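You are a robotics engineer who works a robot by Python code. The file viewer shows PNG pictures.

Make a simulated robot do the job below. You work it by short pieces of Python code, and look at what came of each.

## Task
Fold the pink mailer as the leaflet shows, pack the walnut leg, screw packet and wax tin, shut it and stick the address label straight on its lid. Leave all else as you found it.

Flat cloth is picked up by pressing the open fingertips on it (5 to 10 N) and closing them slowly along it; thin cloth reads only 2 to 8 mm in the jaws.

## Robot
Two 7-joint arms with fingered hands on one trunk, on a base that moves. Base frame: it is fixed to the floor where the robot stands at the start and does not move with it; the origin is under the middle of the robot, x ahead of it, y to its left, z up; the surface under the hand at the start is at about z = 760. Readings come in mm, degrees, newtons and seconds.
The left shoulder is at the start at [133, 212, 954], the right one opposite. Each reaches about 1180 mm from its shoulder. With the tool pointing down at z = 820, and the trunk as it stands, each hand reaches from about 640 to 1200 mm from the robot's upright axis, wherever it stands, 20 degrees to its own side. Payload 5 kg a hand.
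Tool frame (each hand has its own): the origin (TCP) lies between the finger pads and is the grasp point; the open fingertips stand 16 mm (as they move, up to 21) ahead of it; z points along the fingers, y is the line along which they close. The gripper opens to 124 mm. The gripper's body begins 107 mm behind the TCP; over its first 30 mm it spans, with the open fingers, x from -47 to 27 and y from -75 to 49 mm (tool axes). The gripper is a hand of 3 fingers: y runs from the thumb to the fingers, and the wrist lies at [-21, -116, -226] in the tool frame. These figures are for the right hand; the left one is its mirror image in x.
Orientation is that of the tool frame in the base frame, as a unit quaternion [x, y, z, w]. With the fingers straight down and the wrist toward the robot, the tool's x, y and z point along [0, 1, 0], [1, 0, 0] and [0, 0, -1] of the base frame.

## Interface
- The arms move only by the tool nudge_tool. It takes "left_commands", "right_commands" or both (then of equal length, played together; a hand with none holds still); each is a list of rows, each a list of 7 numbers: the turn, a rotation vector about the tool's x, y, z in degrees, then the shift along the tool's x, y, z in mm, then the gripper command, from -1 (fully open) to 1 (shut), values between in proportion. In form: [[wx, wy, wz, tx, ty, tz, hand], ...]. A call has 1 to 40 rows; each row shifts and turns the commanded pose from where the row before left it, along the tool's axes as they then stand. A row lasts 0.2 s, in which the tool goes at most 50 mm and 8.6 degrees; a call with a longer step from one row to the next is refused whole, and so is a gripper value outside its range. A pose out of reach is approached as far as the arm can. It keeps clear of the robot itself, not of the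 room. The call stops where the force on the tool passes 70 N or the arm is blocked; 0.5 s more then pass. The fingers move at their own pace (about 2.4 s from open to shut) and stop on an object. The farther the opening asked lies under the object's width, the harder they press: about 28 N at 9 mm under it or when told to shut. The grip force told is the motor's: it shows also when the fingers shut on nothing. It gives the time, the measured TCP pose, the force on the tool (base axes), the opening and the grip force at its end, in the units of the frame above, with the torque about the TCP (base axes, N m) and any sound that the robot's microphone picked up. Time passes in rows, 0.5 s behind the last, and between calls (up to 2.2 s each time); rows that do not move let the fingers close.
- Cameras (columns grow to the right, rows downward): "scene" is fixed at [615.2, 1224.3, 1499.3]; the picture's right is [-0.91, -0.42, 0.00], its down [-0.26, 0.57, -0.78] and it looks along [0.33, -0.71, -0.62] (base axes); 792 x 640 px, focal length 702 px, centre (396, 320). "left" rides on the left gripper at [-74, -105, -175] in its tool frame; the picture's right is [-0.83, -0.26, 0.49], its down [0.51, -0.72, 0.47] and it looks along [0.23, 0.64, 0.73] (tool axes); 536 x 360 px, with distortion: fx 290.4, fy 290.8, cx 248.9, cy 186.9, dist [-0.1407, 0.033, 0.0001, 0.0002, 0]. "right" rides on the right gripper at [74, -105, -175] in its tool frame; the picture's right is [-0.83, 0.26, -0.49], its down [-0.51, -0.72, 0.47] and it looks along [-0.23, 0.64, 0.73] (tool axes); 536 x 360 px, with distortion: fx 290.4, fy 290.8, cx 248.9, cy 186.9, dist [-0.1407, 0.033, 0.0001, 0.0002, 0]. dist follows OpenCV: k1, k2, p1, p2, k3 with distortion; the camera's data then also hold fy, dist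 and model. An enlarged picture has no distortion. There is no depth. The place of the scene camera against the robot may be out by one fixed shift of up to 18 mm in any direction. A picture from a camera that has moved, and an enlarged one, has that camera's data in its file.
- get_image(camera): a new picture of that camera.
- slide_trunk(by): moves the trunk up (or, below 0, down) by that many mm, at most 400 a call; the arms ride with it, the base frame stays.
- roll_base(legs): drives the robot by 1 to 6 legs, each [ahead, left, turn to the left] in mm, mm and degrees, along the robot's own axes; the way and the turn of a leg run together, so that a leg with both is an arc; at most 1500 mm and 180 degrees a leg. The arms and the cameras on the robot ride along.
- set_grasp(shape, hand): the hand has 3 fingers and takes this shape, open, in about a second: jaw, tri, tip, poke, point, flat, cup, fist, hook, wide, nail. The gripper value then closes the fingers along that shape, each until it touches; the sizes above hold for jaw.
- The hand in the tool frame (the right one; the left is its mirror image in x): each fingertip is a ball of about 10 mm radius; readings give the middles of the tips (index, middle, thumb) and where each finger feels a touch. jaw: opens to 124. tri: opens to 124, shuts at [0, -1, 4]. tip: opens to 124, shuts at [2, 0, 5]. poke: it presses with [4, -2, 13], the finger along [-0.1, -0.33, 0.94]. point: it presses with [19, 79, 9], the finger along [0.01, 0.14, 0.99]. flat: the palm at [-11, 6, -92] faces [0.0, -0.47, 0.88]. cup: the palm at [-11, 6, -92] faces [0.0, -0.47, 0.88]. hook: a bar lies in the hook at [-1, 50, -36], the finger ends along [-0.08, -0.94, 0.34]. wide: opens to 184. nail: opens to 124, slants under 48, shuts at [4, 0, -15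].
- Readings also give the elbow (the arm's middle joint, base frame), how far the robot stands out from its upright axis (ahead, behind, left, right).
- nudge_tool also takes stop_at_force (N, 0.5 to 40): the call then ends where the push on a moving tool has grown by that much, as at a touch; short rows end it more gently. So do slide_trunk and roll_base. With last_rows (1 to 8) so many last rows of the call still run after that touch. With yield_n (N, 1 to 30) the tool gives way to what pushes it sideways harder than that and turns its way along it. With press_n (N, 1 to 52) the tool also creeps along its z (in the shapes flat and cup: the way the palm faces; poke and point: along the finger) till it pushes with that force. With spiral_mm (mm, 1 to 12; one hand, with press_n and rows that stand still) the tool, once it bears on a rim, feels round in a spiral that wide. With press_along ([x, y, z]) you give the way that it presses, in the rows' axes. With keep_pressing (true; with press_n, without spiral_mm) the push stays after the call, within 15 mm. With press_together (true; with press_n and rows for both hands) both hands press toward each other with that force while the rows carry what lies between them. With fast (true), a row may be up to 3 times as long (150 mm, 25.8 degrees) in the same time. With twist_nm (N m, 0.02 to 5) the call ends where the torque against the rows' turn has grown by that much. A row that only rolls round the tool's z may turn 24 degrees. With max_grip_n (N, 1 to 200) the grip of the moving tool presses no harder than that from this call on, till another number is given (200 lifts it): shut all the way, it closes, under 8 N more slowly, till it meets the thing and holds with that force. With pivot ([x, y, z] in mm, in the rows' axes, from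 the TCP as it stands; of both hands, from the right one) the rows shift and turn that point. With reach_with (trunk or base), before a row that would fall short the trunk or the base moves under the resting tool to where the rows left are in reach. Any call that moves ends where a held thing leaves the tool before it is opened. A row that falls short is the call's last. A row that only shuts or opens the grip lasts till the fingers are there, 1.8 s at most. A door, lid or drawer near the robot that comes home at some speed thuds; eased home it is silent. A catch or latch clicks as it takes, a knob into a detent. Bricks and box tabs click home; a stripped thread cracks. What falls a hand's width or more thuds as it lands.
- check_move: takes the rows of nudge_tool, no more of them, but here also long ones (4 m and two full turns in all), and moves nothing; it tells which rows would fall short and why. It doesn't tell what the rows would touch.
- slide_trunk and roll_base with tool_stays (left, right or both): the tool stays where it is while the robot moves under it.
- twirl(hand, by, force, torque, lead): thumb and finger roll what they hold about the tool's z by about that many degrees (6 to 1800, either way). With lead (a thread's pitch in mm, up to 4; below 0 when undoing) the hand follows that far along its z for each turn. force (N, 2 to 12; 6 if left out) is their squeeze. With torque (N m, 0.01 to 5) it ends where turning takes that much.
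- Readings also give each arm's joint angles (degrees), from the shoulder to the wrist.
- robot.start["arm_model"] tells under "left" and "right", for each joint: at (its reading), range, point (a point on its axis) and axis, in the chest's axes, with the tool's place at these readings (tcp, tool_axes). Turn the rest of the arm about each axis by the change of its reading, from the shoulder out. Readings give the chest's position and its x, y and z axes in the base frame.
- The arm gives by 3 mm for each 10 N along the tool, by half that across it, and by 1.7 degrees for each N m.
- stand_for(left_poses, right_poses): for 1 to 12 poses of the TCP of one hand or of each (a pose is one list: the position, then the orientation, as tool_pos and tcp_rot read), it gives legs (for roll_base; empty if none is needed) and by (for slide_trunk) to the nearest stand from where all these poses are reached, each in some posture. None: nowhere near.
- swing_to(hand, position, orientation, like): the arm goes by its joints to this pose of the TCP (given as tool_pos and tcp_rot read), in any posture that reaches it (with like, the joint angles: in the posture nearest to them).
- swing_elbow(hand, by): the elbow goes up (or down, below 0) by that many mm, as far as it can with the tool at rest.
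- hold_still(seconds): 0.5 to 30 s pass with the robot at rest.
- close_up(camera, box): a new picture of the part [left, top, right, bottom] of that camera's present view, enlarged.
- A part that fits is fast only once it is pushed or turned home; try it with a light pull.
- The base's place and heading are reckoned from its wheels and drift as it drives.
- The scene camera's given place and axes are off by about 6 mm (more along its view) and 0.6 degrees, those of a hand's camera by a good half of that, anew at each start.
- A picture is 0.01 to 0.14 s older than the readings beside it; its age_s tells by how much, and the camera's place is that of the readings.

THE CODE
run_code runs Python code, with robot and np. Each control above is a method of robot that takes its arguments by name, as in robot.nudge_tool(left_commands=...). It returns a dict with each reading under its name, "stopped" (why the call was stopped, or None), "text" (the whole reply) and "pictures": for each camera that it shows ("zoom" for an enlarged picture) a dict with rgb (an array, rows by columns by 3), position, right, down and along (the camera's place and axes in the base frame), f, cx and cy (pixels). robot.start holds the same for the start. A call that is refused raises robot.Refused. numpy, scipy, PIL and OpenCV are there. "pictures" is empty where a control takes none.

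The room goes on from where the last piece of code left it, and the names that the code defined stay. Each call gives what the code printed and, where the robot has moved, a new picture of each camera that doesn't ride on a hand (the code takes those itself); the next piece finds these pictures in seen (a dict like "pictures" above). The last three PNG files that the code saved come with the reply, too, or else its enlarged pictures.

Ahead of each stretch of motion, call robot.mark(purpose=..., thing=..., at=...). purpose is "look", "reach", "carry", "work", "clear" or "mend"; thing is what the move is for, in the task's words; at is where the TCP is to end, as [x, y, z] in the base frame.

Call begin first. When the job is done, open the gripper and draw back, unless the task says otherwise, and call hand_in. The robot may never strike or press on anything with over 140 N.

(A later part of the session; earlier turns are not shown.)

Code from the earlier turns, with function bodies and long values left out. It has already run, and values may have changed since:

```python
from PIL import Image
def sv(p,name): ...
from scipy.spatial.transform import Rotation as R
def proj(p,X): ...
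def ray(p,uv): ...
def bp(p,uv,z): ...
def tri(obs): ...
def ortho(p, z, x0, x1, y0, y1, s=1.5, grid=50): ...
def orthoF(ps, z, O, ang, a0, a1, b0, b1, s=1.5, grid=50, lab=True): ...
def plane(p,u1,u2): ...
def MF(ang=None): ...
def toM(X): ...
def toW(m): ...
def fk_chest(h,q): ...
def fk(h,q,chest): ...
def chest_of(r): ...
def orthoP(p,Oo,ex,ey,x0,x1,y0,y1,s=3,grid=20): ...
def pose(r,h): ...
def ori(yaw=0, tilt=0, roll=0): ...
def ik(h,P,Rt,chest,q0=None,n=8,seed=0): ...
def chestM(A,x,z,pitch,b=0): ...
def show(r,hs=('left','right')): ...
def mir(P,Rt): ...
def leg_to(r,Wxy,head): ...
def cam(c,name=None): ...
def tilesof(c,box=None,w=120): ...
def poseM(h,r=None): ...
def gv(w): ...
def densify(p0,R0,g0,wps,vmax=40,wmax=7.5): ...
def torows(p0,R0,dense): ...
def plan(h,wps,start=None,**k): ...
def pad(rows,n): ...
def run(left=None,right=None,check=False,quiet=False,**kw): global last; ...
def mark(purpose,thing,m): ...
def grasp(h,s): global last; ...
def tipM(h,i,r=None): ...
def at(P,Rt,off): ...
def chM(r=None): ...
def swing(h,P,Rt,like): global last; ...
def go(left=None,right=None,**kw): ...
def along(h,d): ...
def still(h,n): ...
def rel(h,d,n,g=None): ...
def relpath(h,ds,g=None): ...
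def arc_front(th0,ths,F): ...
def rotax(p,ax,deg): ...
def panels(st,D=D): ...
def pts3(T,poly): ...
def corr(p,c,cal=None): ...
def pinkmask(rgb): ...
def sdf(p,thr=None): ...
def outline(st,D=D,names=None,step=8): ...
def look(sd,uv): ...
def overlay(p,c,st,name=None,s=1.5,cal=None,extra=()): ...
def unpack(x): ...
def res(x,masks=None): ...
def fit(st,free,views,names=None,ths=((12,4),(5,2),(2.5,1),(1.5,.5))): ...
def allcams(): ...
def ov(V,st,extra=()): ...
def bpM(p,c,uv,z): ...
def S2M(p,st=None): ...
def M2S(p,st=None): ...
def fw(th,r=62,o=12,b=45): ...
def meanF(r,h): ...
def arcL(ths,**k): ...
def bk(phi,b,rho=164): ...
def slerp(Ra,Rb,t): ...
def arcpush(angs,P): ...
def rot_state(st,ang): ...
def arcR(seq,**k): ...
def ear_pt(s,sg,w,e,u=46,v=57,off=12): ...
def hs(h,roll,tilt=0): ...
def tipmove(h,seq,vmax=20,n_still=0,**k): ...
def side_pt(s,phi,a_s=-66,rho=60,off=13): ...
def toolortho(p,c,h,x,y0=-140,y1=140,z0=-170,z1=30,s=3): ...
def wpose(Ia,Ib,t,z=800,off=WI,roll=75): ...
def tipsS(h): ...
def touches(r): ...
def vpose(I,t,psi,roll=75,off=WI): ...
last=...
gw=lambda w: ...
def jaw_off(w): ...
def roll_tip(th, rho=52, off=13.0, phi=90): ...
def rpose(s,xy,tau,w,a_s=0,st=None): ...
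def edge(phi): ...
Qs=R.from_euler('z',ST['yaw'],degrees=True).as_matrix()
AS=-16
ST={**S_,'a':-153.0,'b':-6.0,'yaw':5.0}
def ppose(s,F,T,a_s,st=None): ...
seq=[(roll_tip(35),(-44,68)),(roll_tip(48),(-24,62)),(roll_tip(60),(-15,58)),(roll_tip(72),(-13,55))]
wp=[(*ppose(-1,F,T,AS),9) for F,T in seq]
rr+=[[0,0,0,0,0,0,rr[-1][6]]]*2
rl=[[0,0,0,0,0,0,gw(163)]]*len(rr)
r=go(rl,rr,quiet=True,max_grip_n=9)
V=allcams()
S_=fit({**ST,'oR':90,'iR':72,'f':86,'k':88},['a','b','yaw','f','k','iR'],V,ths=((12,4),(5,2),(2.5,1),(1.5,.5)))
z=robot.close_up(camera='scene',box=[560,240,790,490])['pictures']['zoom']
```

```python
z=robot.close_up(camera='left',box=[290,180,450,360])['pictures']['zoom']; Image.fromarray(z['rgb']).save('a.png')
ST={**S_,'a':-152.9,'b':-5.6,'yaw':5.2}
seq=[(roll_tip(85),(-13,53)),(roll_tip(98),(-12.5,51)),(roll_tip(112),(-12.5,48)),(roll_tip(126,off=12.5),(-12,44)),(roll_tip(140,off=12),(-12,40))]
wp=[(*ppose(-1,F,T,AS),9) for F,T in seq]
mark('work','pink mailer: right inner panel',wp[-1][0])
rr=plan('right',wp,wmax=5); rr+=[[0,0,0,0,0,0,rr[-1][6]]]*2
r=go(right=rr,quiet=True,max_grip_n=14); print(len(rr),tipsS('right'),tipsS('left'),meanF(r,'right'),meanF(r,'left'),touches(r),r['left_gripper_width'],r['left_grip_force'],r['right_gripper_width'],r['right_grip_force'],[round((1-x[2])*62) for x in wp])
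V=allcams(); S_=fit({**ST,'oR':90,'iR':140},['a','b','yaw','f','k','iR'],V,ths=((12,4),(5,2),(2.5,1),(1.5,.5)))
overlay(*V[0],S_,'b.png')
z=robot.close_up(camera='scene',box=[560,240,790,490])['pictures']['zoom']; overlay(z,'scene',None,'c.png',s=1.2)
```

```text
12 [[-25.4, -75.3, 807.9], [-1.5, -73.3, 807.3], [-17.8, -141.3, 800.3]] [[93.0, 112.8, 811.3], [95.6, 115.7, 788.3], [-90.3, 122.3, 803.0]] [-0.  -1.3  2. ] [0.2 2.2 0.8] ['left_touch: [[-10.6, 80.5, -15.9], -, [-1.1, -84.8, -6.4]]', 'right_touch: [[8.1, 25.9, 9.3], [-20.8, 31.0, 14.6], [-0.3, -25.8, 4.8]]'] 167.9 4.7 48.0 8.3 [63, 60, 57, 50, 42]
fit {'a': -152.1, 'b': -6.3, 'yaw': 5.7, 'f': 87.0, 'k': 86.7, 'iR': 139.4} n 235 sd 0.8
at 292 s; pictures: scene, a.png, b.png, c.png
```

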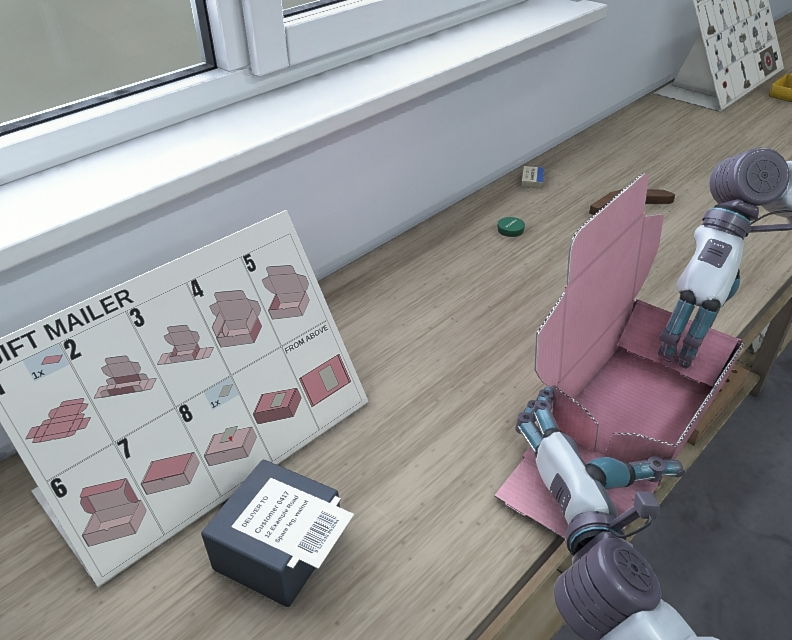

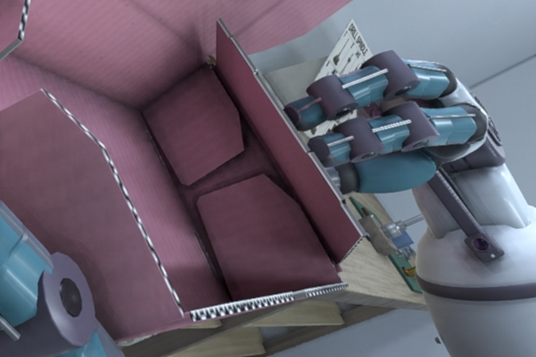

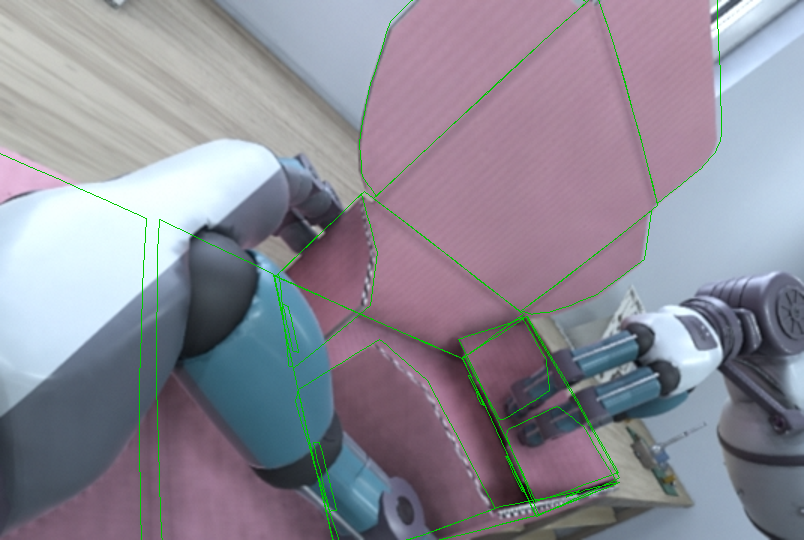

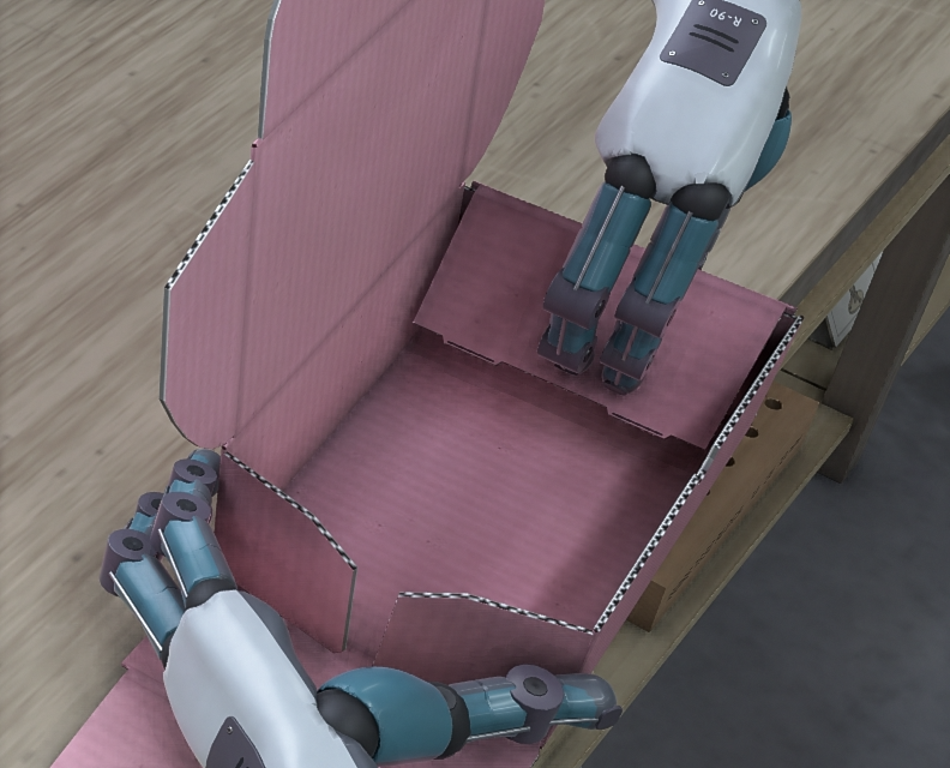

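```python
ST={**S_,'a':-152.3,'b':-6.2,'yaw':5.5}
seq=[(roll_tip(152,off=11),(-11.5,35)),(roll_tip(164,off=11),(-11,30)),(roll_tip(175,off=11),(-11,27))]
wp=[(*ppose(-1,F,T,AS),7) for F,T in seq]
P,Rt,g=ppose(-1,roll_tip(180,off=11),(-11,25),AS); wp.append((P,Rt,1.0,3))
mark('work','pink mailer: right inner panel',wp[-1][0])
rr=plan('right',wp,wmax=5); rr+=[[0,0,0,0,0,0,1.0]]*4
r=go(right=rr,quiet=True,max_grip_n=200); print(len(rr),tipsS('right'),tipsS('left'),meanF(r,'right'),meanF(r,'left'),touches(r),r['left_gripper_width'],r['left_grip_force'],r['right_gripper_width'],r['right_grip_force'])
print(r['text'])
V=allcams(); S_=fit({**ST,'oR':90,'iR':178},['a','b','yaw','f','k'],V,ths=((12,4),(5,2),(2.5,1),(1.5,.5)))
overlay(*V[1],S_,'b.png')
z=robot.close_up(camera='left',box=[290,180,450,360])['pictures']['zoom']; Image.fromarray(z['rgb']).save('a.png')
z=robot.close_up(camera='scene',box=[600,270,770,410])['pictures']['zoom']; overlay(z,'scene',None,'c.png',s=1.2)
```

```text
10 [[-23.5, -99.4, 790.9], [0.6, -98.1, 792.2], [-14.2, -136.5, 792.3]] [[91.5, 112.1, 809.8], [94.6, 115.8, 788.4], [-91.2, 124.0, 802.8]] [-0.8 -0.4 12.5] [-0.5  2.1 -0.4] ['left_touch: [[-10.3, 81.4, -18.3], -, [-1.2, -84.4, -7.1]]', 'right_touch: [[8.4, 12.7, 5.2], [-16.7, 13.6, 5.7], [-0.6, -11.2, 3.1]]'] 167.9 4.9 26.0 28.0
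time: 294.9
left_tool_pos: [628.1, 514.9, 800.6]
left_tcp_rot: [0.619, 0.45, -0.521, 0.378]
left_ft_force: [0.5, 1.9, -1.0]
left_mean force: [0.28, 2.1, -0.41]
left_ft_torque: [0.03, 0.05, -0.1]
left_gripper_width: 167.9
left_grip_force: 4.9
left_shape: wide
left_fingertips: [[-7.7, 89.3, -9.7], [14.0, 92.2, -9.8], [-0.3, -93.8, -10.7]]
left_touch: [[-10.3, 81.4, -18.3], -, [-1.2, -84.4, -7.1]]
left_joint angles: [36.4, 20.3, -4.6, 103.7, 83.4, -46.7, 25.2]
left_elbow: [208.0, 971.7, 731.8]
right_tool_pos: [552.8, 300.3, 794.8]
right_tcp_rot: [0.131, 0.991, 0.0, 0.002]
right_ft_force: [-1.0, -0.1, 12.2]
right_mean force: [-0.92, -0.13, 12.52]
right_ft_torque: [0.06, 0.0, 0.01]
right_gripper_width: 26.0
right_grip_force: 28.0
right_shape: jaw
right_fingertips: [[8.2, 18.8, 3.9], [-15.9, 20.1, 2.7], [-1.1, -18.3, 2.5]]
right_touch: [[8.4, 12.7, 5.2], [-16.7, 13.6, 5.7], [-0.6, -11.2, 3.1]]
right_joint angles: [82.8, 40.2, -51.4, 92.9, 91.8, -79.7, -55.6]
right_elbow: [120.6, 68.2, 951.0]
right joints allow a turn about the tool's z of: [140.0, -130.0]
trunk travel left (down, up): [-368.0, 195.0]
robot x, y, heading: [-77.4, 674.3, -20.7]
stands out: [824.0, 281.0, 454.0, 596.0]
chest position: [-12.6, 654.2, 1184.0]
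chest axes: [[0.7964, -0.3032, -0.5233], [0.3556, 0.9346, -0.0003], [0.4892, -0.1858, 0.8521]]
fit {'a': -151.7, 'b': -3.2, 'yaw': 6.4, 'f': 88.2, 'k': 87.1} n 209 sd 0.78
at 295 s; pictures: scene, b.png, a.png, c.png
```

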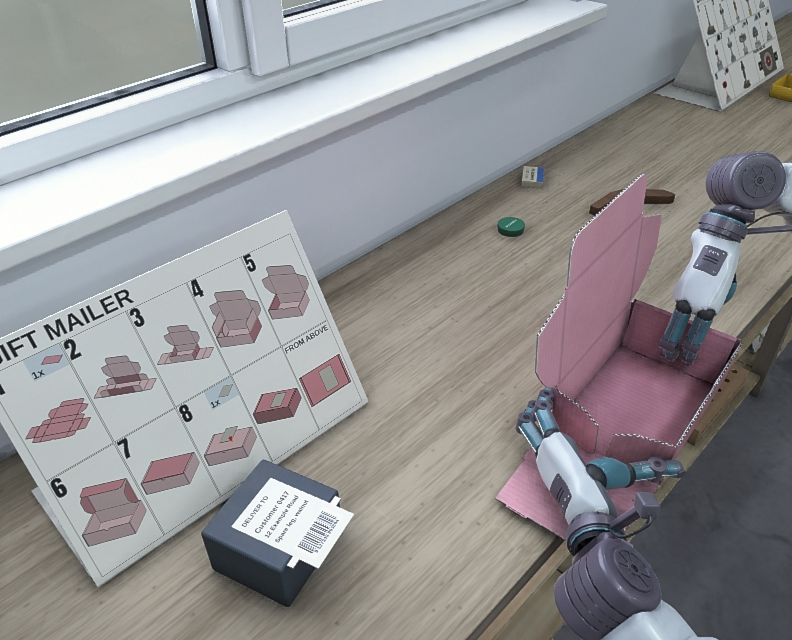

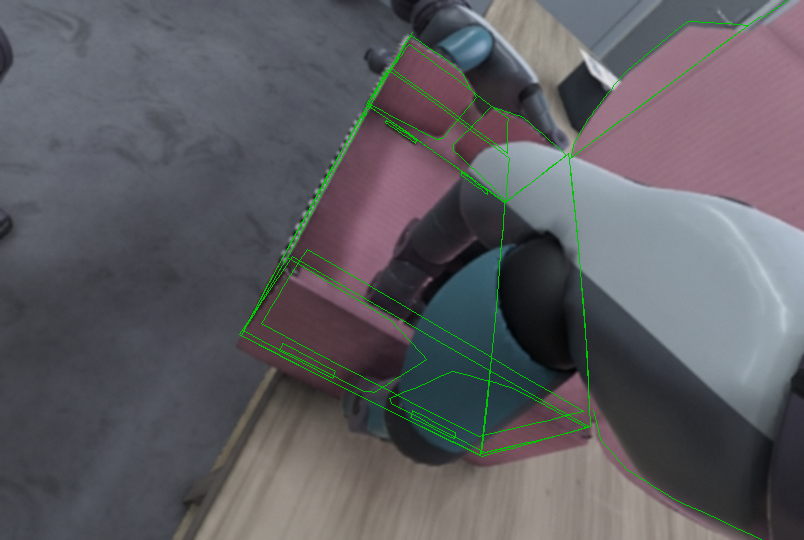

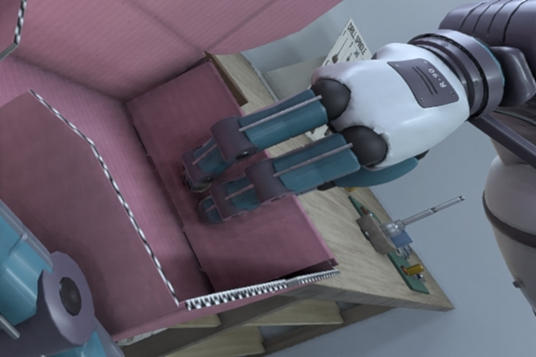

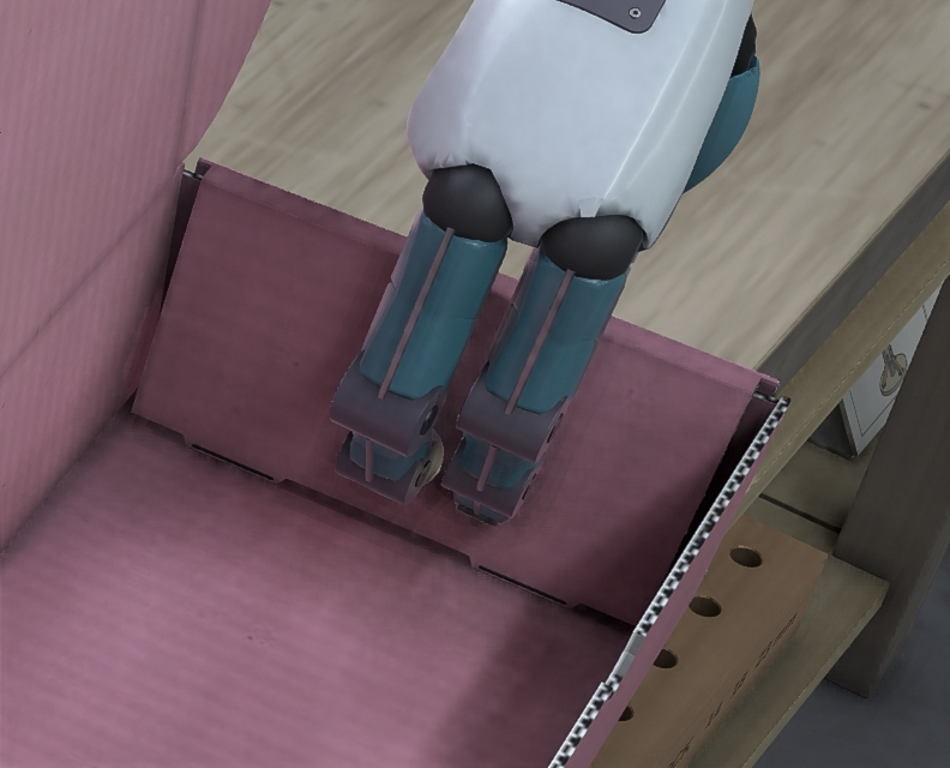

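```python
ST={**S_,'a':-152.2,'b':-5.5,'yaw':6.0,'iR':163}
mark('work','pink mailer: right inner panel',poseM('right')[0])
up=poseM('right')[1].T@np.array([0,0,1.])
rows=[[-2.0,0,0,*(up*1.7).tolist(),1.0]]*4+[[0,0,0,0,0,0,1.0]]*3
print((poseM('right')[1]@R.from_rotvec([-8,0,0],degrees=True).as_matrix()).round(2))
r=go(right=rows,quiet=True); print(tipsS('right'),meanF(r,'right'),meanF(r,'left'),touches(r),r['right_gripper_width'],r['right_grip_force'])
print([l for l in r['text'].split('\n') if 'click' in l or 'heard' in l])
z=robot.close_up(camera='scene',box=[600,270,770,410])['pictures']['zoom']; overlay(z,'scene',None,'c.png',s=1.2)
```

```text
[[-1.   -0.09 -0.01]
 [-0.09  0.99  0.14]
 [-0.    0.14 -0.99]]
[[-24.7, -109.3, 794.1], [-0.0, -108.3, 794.9], [-16.3, -133.3, 791.9]] [ 2.2 -6.1  0. ] [-1.6  5.8  0.3] ['left_touch: [[-11.1, 80.0, -23.6], -, [-1.4, -86.2, -8.9]]', 'right_touch: [[7.9, 4.8, 2.0], [-15.0, 5.7, 2.4], [0.2, -3.7, 3.1]]'] 13.0 28.0
[]
at 296 s; pictures: scene, c.png
```

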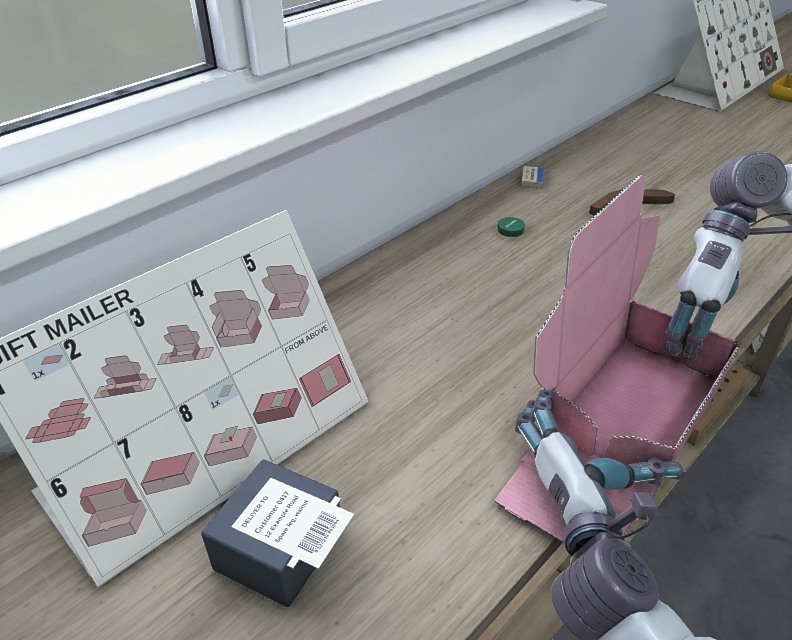

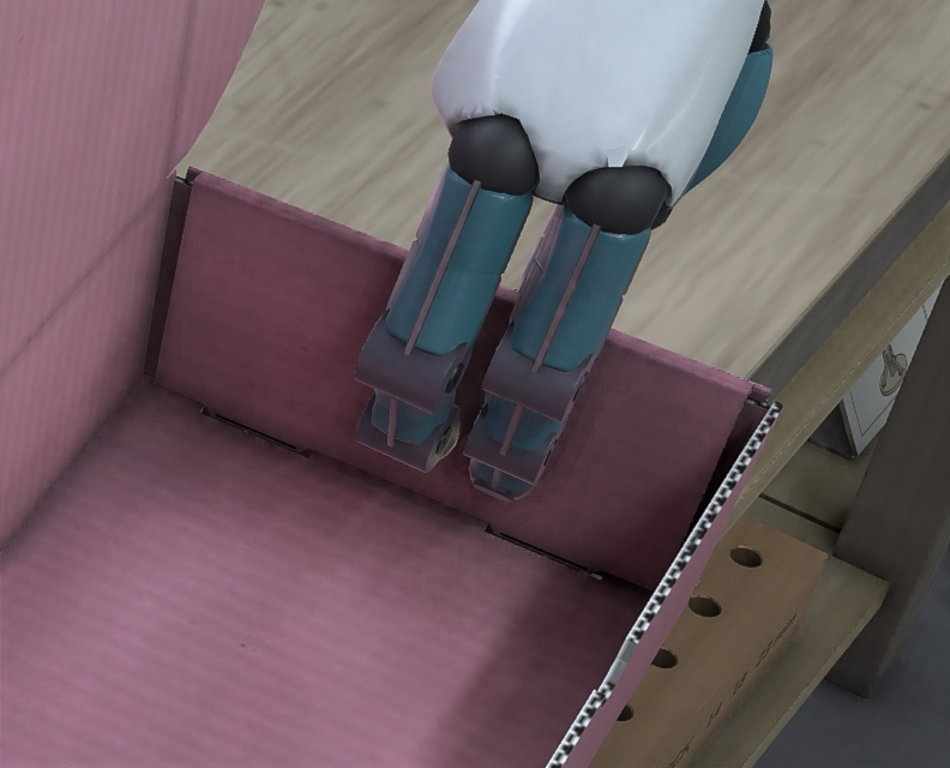

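```python
print(r['text']); print([k for k in r if k not in last or 'sound' in k or 'hear' in k]); print(list(r.keys()))
z=robot.close_up(camera='scene',box=[622,328,688,381])['pictures']['zoom']; Image.fromarray(z['rgb']).save('a.png')
z=robot.close_up(camera='scene',box=[670,348,736,401])['pictures']['zoom']; Image.fromarray(z['rgb']).save('b.png')
z=robot.close_up(camera='left',box=[290,230,390,350])['pictures']['zoom']; Image.fromarray(z['rgb']).resize((1072,720),Image.BICUBIC).save('c.png')
```

```text
time: 296.5
left_tool_pos: [628.7, 515.0, 801.2]
left_tcp_rot: [0.62, 0.449, -0.523, 0.375]
left_ft_force: [0.5, 7.0, 0.2]
left_mean force: [0.51, 6.02, 0.32]
left_ft_torque: [0.02, 0.0, -0.36]
left_gripper_width: 167.7
left_grip_force: 4.7
left_shape: wide
left_fingertips: [[-9.8, 90.6, -8.4], [14.0, 92.2, -9.8], [1.1, -94.6, -11.9]]
left_touch: [[-11.1, 80.0, -23.6], -, [-1.4, -86.2, -8.9]]
left_joint angles: [36.6, 20.5, -4.5, 103.6, 84.0, -47.2, 24.8]
left_elbow: [207.6, 970.7, 729.5]
right_tool_pos: [552.9, 297.4, 795.9]
right_tcp_rot: [0.131, 0.989, 0.064, 0.009]
right_ft_force: [1.5, -5.2, 0.0]
right_mean force: [-0.1, -6.48, 0.01]
right_ft_torque: [-0.09, 0.0, -0.01]
right_gripper_width: 13.0
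right_grip_force: 28.0
right_shape: jaw
right_fingertips: [[9.1, 11.8, 3.3], [-15.5, 13.2, 2.7], [0.5, -12.2, 2.4]]
right_touch: [[7.9, 4.8, 2.0], [-15.0, 5.7, 2.4], [0.2, -3.7, 3.1]]
right_joint angles: [79.8, 40.8, -47.7, 91.2, 97.7, -77.9, -60.5]
right_elbow: [105.2, 68.4, 941.9]
right joints allow a turn about the tool's z of: [200.0, -130.0]
trunk travel left (down, up): [-368.0, 195.0]
robot x, y, heading: [-77.4, 674.3, -20.7]
stands out: [825.0, 280.0, 456.0, 602.0]
chest position: [-10.4, 653.5, 1185.3]
chest axes: [[0.7959, -0.3028, -0.5243], [0.3556, 0.9346, 0.0], [0.49, -0.1864, 0.8516]]
[]
['stopped', 'text', 'time', 'left_tool_pos', 'left_tcp_rot', 'left_ft_force', 'left_mean force', 'left_ft_torque', 'left_gripper_width', 'left_grip_force', 'left_shape', 'left_fingertips', 'left_touch', 'left_joint angles', 'left_elbow', 'right_tool_pos', 'right_tcp_rot', 'right_ft_force', 'right_mean force', 'right_ft_torque', 'right_gripper_width', 'right_grip_force', 'right_shape', 'right_fingertips', 'right_touch', 'right_joint angles', 'right_elbow', "right joints allow a turn about the tool's z of", 'trunk travel left (down, up)', 'robot x, y, heading', 'stands out', 'chest position', 'chest axes', 'pictures']
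at 296 s; pictures: a.png, b.png, c.png
```

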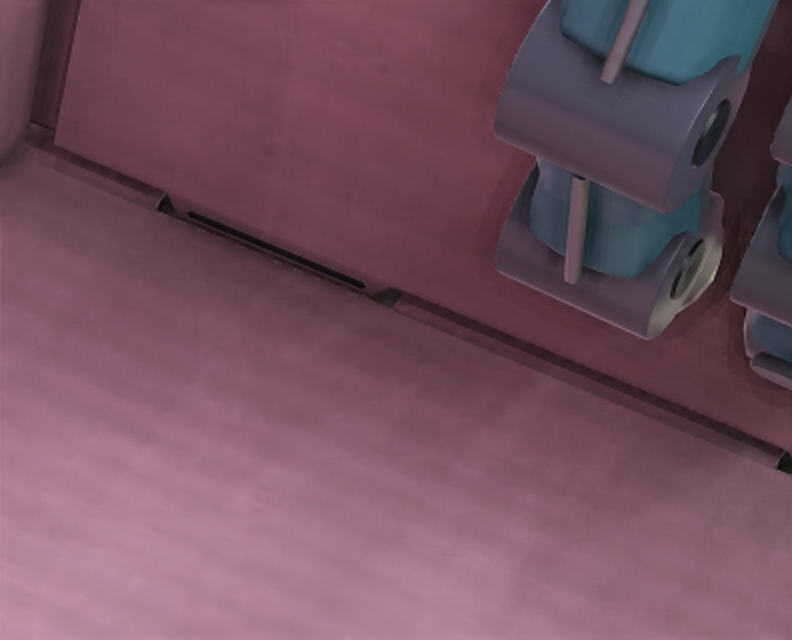

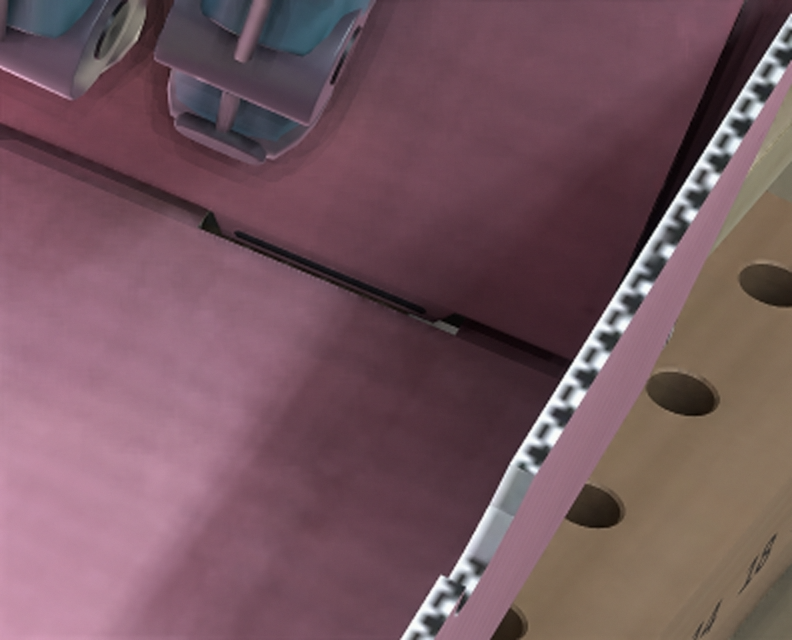

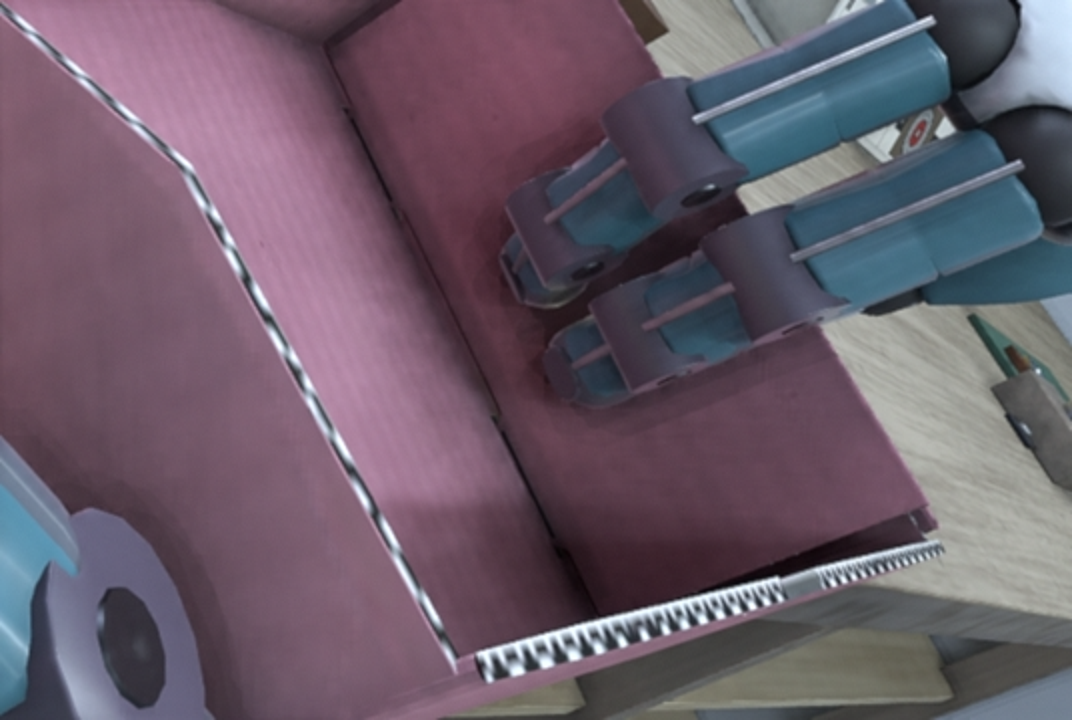

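```python
def snd(r): return [l for l in r['text'].split('\n') if any(w in l.lower() for w in ('sound','click','heard','thud','microphone','crack'))]
Qs=R.from_euler('z',ST['yaw'],degrees=True).as_matrix()
p0,R0=poseM('right')
Rt=ori(ST['yaw']+90,-4,0)
mark('work','pink mailer: right inner panel',p0+[0,0,-4])
rr=plan('right',[(p0+Qs@np.array([0,-3.0,-4.0]),Rt,1.0,1.0)],wmax=2.5)
r=go(right=rr+still('right',3),quiet=True); print(tipsS('right'),meanF(r,'right'),meanF(r,'left'),touches(r),r['right_gripper_width'],r['right_grip_force'],snd(r))
z=robot.close_up(camera='scene',box=[622,328,688,381])['pictures']['zoom']; Image.fromarray(z['rgb']).save('a.png')
z=robot.close_up(camera='scene',box=[670,348,736,401])['pictures']['zoom']; Image.fromarray(z['rgb']).save('b.png')
z=robot.close_up(camera='scene',box=[600,270,770,410])['pictures']['zoom']; overlay(z,'scene',None,'c.png',s=1.2)
```

```text
[[-23.9, -111.5, 791.7], [-0.6, -111.2, 792.8], [-16.5, -135.3, 793.7]] [ 2.3 -0.4  6. ] [-1.6  3.   0.5] ['left_touch: [[-9.9, 79.8, -19.1], -, [0.2, -84.9, -8.7]]', 'right_touch: [[8.5, 5.2, 4.1], [-14.0, 4.3, 1.1], [0.0, -5.0, 2.3]]'] 12.7 27.7 []
at 298 s; pictures: scene, a.png, b.png, c.png
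```

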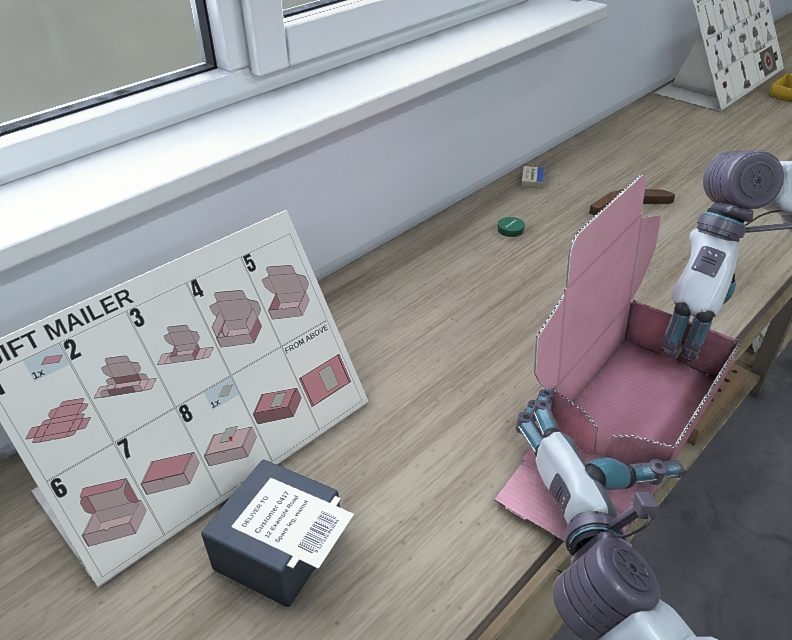

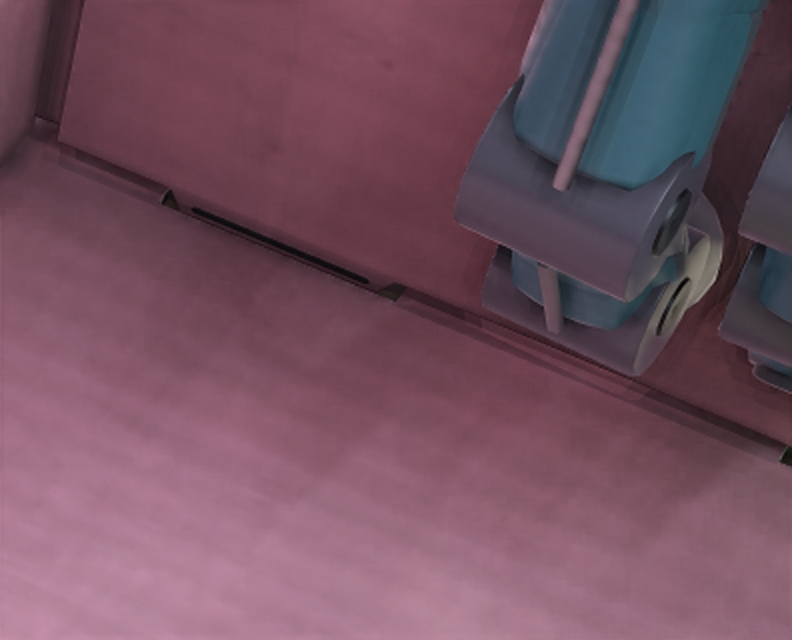

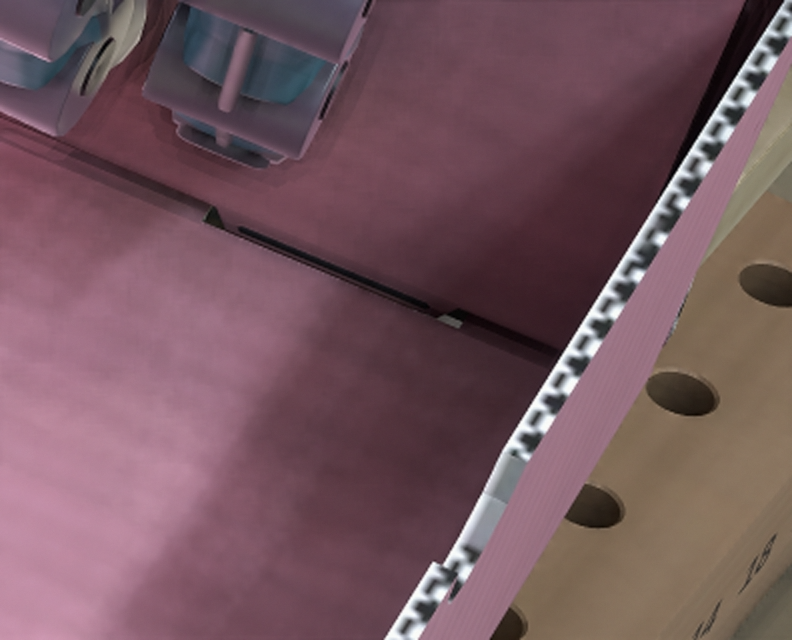

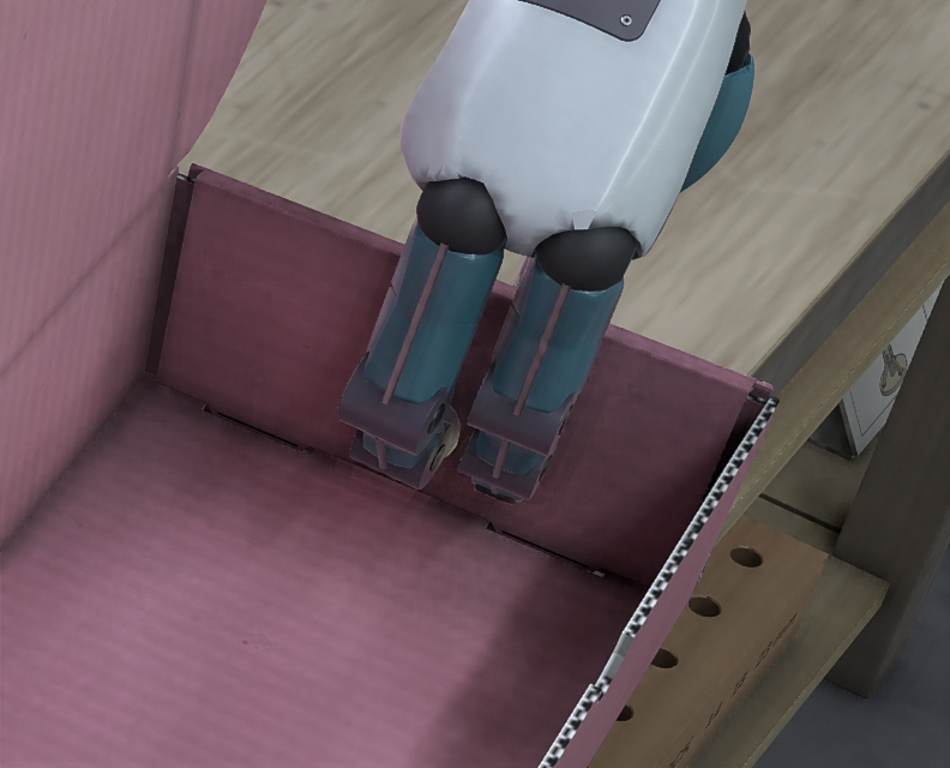

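```python
p0,R0=poseM('right')
Rt=ori(ST['yaw']+90,-17,0)
mark('work','pink mailer: right inner panel',p0+[0,0,-3])
rr=plan('right',[(p0+Qs@np.array([0,-0.5,-3.5]),Rt,1.0,1.0)],wmax=2.5)
r=go(right=rr+still('right',3),quiet=True); print(tipsS('right'),meanF(r,'right'),meanF(r,'left'),touches(r),r['right_gripper_width'],r['right_grip_force'],r['right_ft_torque'],snd(r))
z=robot.close_up(camera='scene',box=[622,328,688,381])['pictures']['zoom']; Image.fromarray(z['rgb']).save('a.png')
z=robot.close_up(camera='scene',box=[670,348,736,401])['pictures']['zoom']; Image.fromarray(z['rgb']).save('b.png')
z=robot.close_up(camera='right',box=[130,150,330,290])['pictures']['zoom']; Image.fromarray(z['rgb']).resize((1072,720),Image.BICUBIC).save('c.png')
```

```text
[[-24.0, -112.5, 788.8], [-1.3, -111.3, 790.9], [-16.7, -136.5, 795.8]] [ 1.8  2.5 12.9] [-1.2  2.4  0.7] ['left_touch: [[-10.2, 80.9, -18.8], -, [0.1, -83.0, -8.9]]', 'right_touch: [[8.5, 4.3, 5.1], [-18.4, 5.6, 6.7], [-0.3, -6.6, -0.1]]'] 12.8 28.1 [0.29, -0.07, 0.06] ['heard: click, click']
at 300 s; pictures: scene, a.png, b.png, c.png
```

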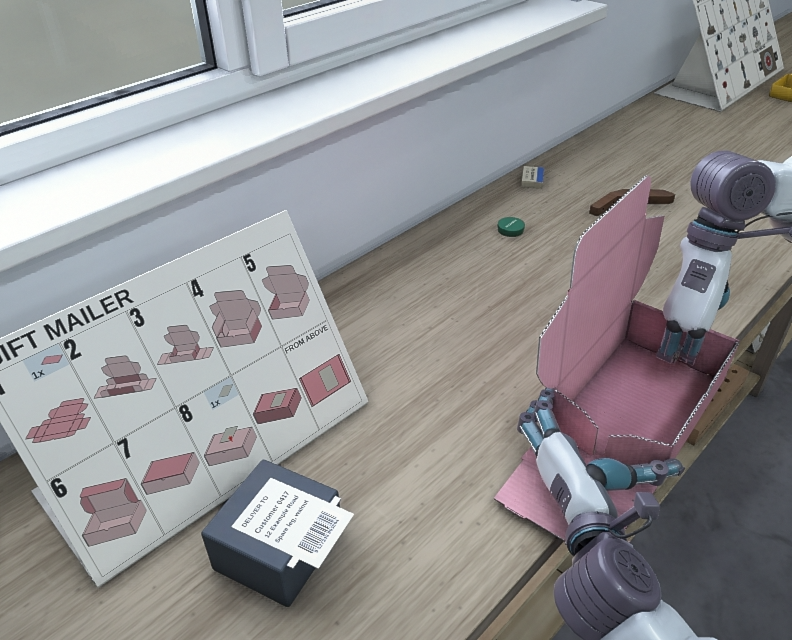

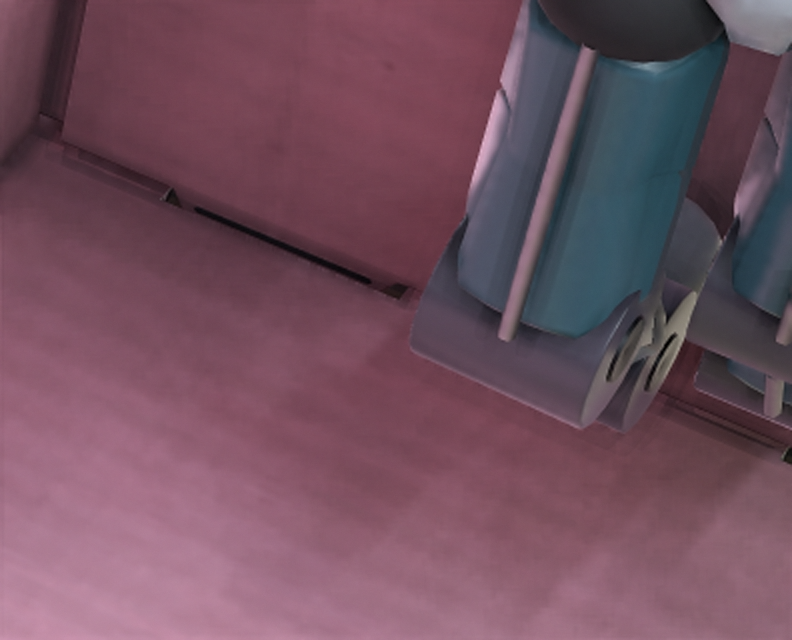

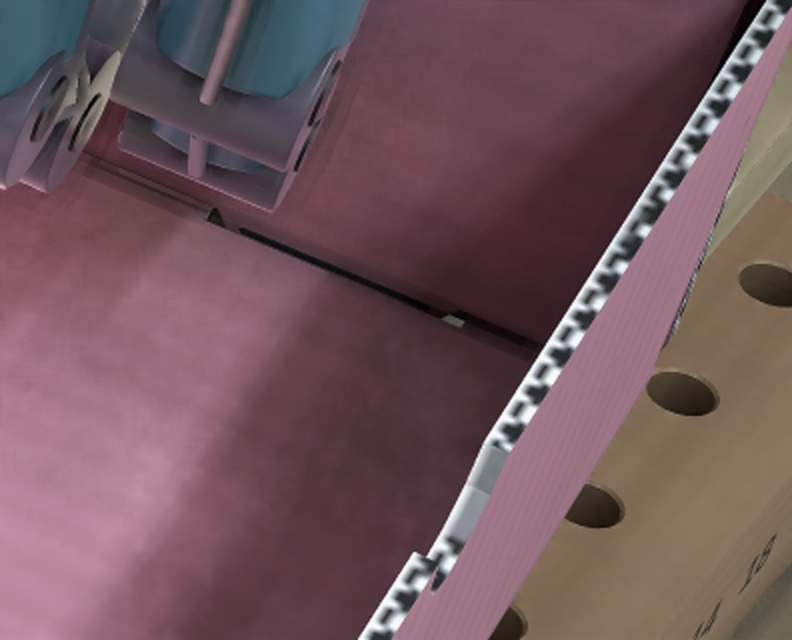

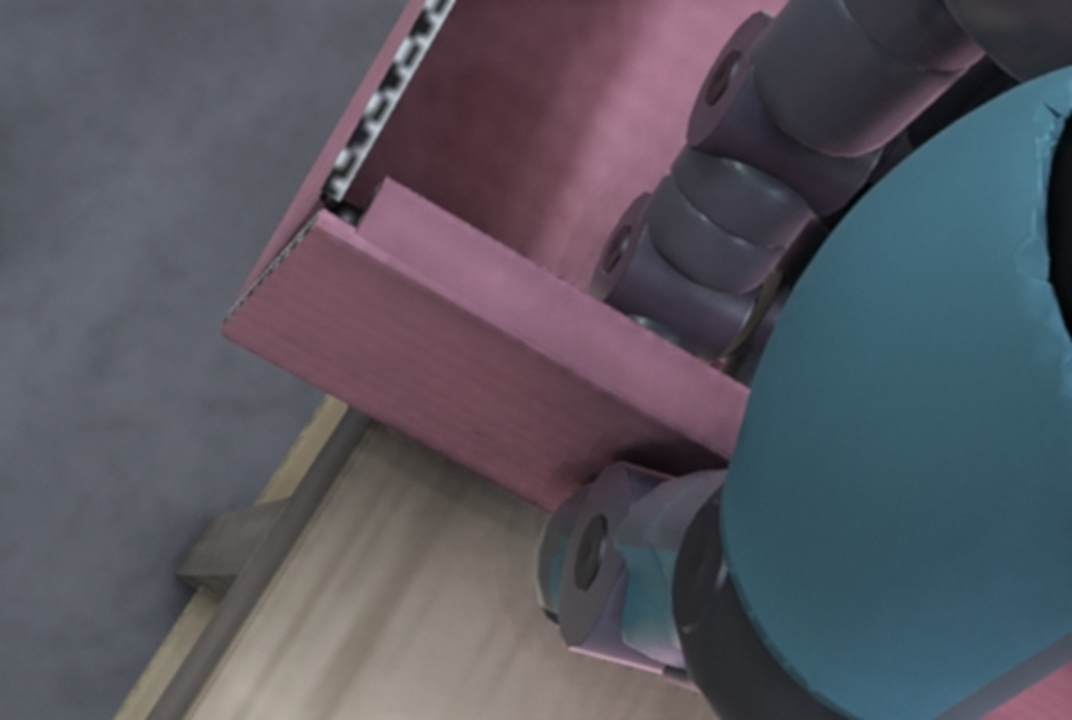

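```python
V=allcams(); ST=fit({**ST,'oR':90,'iR':180},['a','b','yaw','f','k'],V,ths=((8,3),(5,2),(2.5,1),(1.5,.5)))
print(M2S(poseM('left')[0]).round(1),M2S(poseM('right')[0]).round(1))
mark('clear','pink mailer: left end',S2M((0,143,806)))
wp=[(S2M((0,112,802)),hs('left',80,-1),gw(180),6),(S2M((0,146,805)),hs('left',79,0),gw(176),12)]
rows=plan('left',wp)+[[0,0,0,0,0,0,gw(76)]]
r=go(left=rows,quiet=True,max_grip_n=200); print(tipsS('left'),meanF(r,'left'),touches(r),r['left_gripper_width'],r['left_fingertips'])
mark('work','pink mailer: left ears',S2M((0,134,816)))
wp=[(S2M((0,134,808)),hs('left',76,0),gw(76),5),(S2M((0,133,818)),hs('left',50,0),gw(76),6)]
r=go(left=plan('left',wp,wmax=6),quiet=True); print(tipsS('left'),meanF(r,'left'),touches(r),r['left_gripper_width'])
V=allcams(); S_=fit({**ST,'oL':33,'efL':92,'ekL':92},['a','b','yaw','f','k','oL'],V,ths=((20,8),(12,4),(5,2),(2.5,1),(1.5,.5))); ov(V,S_)
z=robot.close_up(camera='scene',box=[490,300,770,526])['pictures']['zoom']; overlay(z,'scene',S_,'c.png',s=1.2)
```

```text
fit {'a': -150.4, 'b': 0.4, 'yaw': 6.5, 'f': 86.5, 'k': 88.8} n 199 sd 0.75
[  1.  101.4 801.8] [ -19.9 -127.5  794.6]
[[48.3, 138.6, 811.5], [47.1, 143.5, 788.4], [-48.2, 141.1, 802.8]] [ 0.2 -0.7 -0.9] ['right_touch: [[7.6, 4.7, 4.9], [-19.7, 6.0, 8.4], [0.3, -7.2, -1.0]]'] 75.2 [[-8.5, 47.7, 4.8], [15.1, 46.6, 4.3], [0.7, -48.8, 3.6]]
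[[48.2, 125.3, 821.7], [48.2, 140.9, 804.1], [-47.3, 131.8, 814.9]] [0.3 0.6 0. ] ['right_touch: [[7.9, 5.3, 4.9], [-19.9, 4.4, 7.9], [-0.1, -7.4, -0.2]]'] 75.2
fit {'a': -158.7, 'b': -4.7, 'yaw': 6.4, 'f': 92.5, 'k': 86.4, 'oL': 34.9} n 182 sd 0.82
at 307 s; pictures: scene, a.png, b.png, c.png
```

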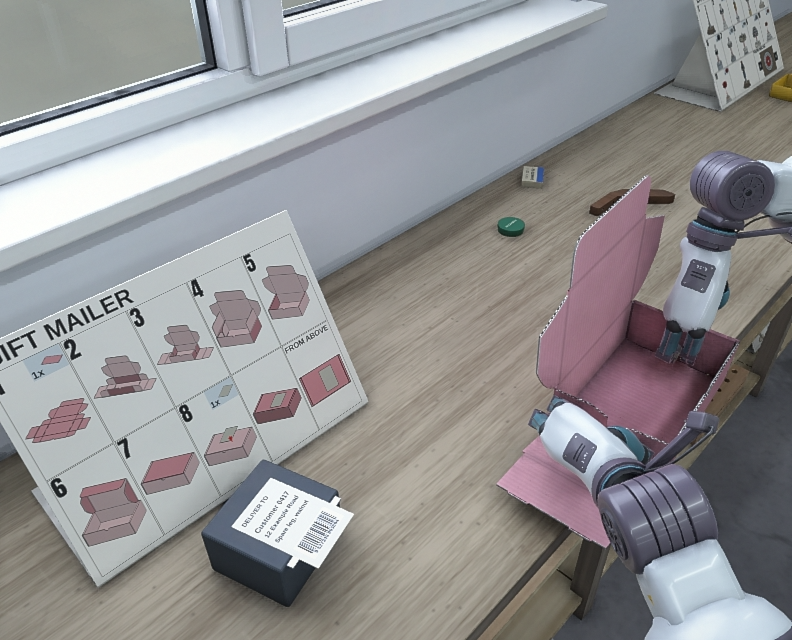

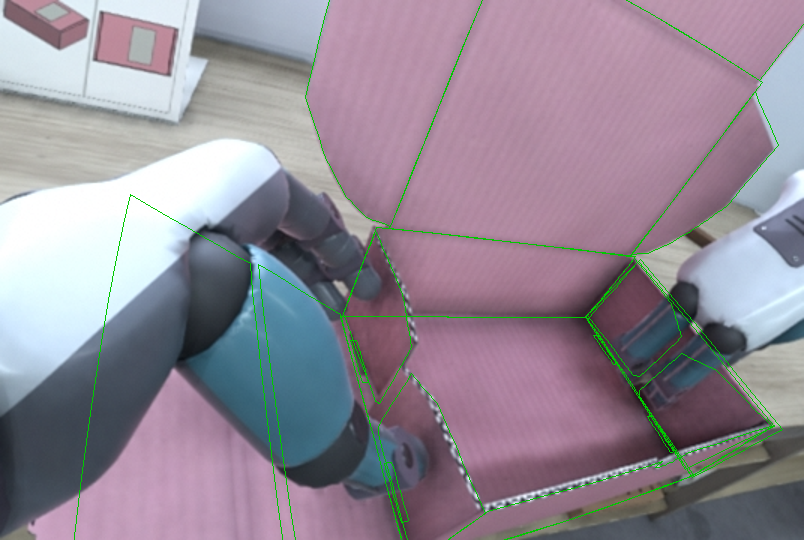

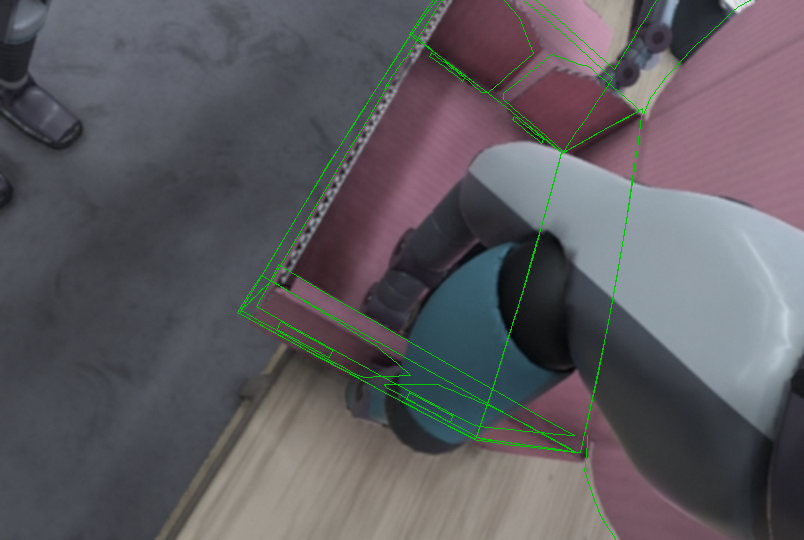

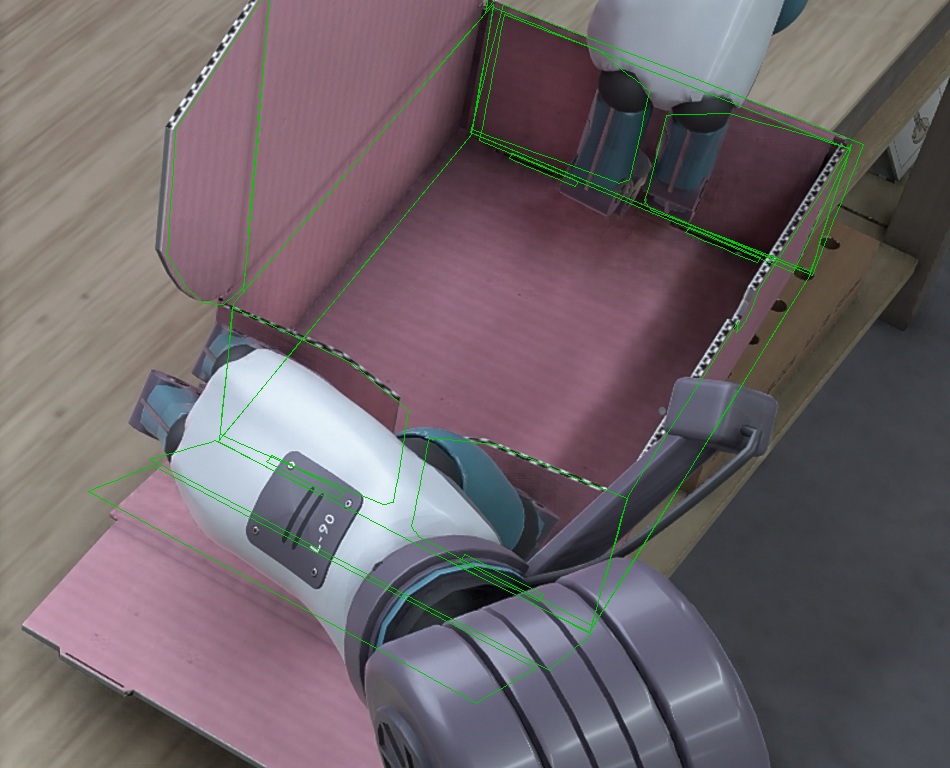

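```python
S0={**ST,'a':-151.5,'b':-4.5,'yaw':6.3,'oL':10,'efL':84,'ekL':84,'f':88,'k':88}
S_=fit(S0,['a','b','yaw','f','k','oL'],V,ths=((8,3),(5,2),(2.5,1),(1.5,.5)))
S1=fit(S0,['a','b','yaw','k','oL'],V[2:],ths=((8,3),(5,2),(2.5,1),(1.5,.5)))
overlay(z,'scene',S_,'c.png',s=1.2)
z2=robot.close_up(camera='left',box=[200,130,380,360])['pictures']['zoom']; Image.fromarray(z2['rgb']).resize((1072,720),Image.BICUBIC).save('a.png')
z3=robot.close_up(camera='right',box=[270,0,470,130])['pictures']['zoom']; overlay(z3,'right',S_,'b.png',s=2)
```

```text
fit {'a': -150.1, 'b': -4.9, 'yaw': 6.4, 'f': 85.8, 'k': 88.4, 'oL': 12.1} n 206 sd 0.78
fit {'a': -151.7, 'b': -2.1, 'yaw': 6.6, 'k': 88.2, 'oL': 13.3} n 113 sd 0.58
at 307 s; pictures: c.png, a.png, b.png
```

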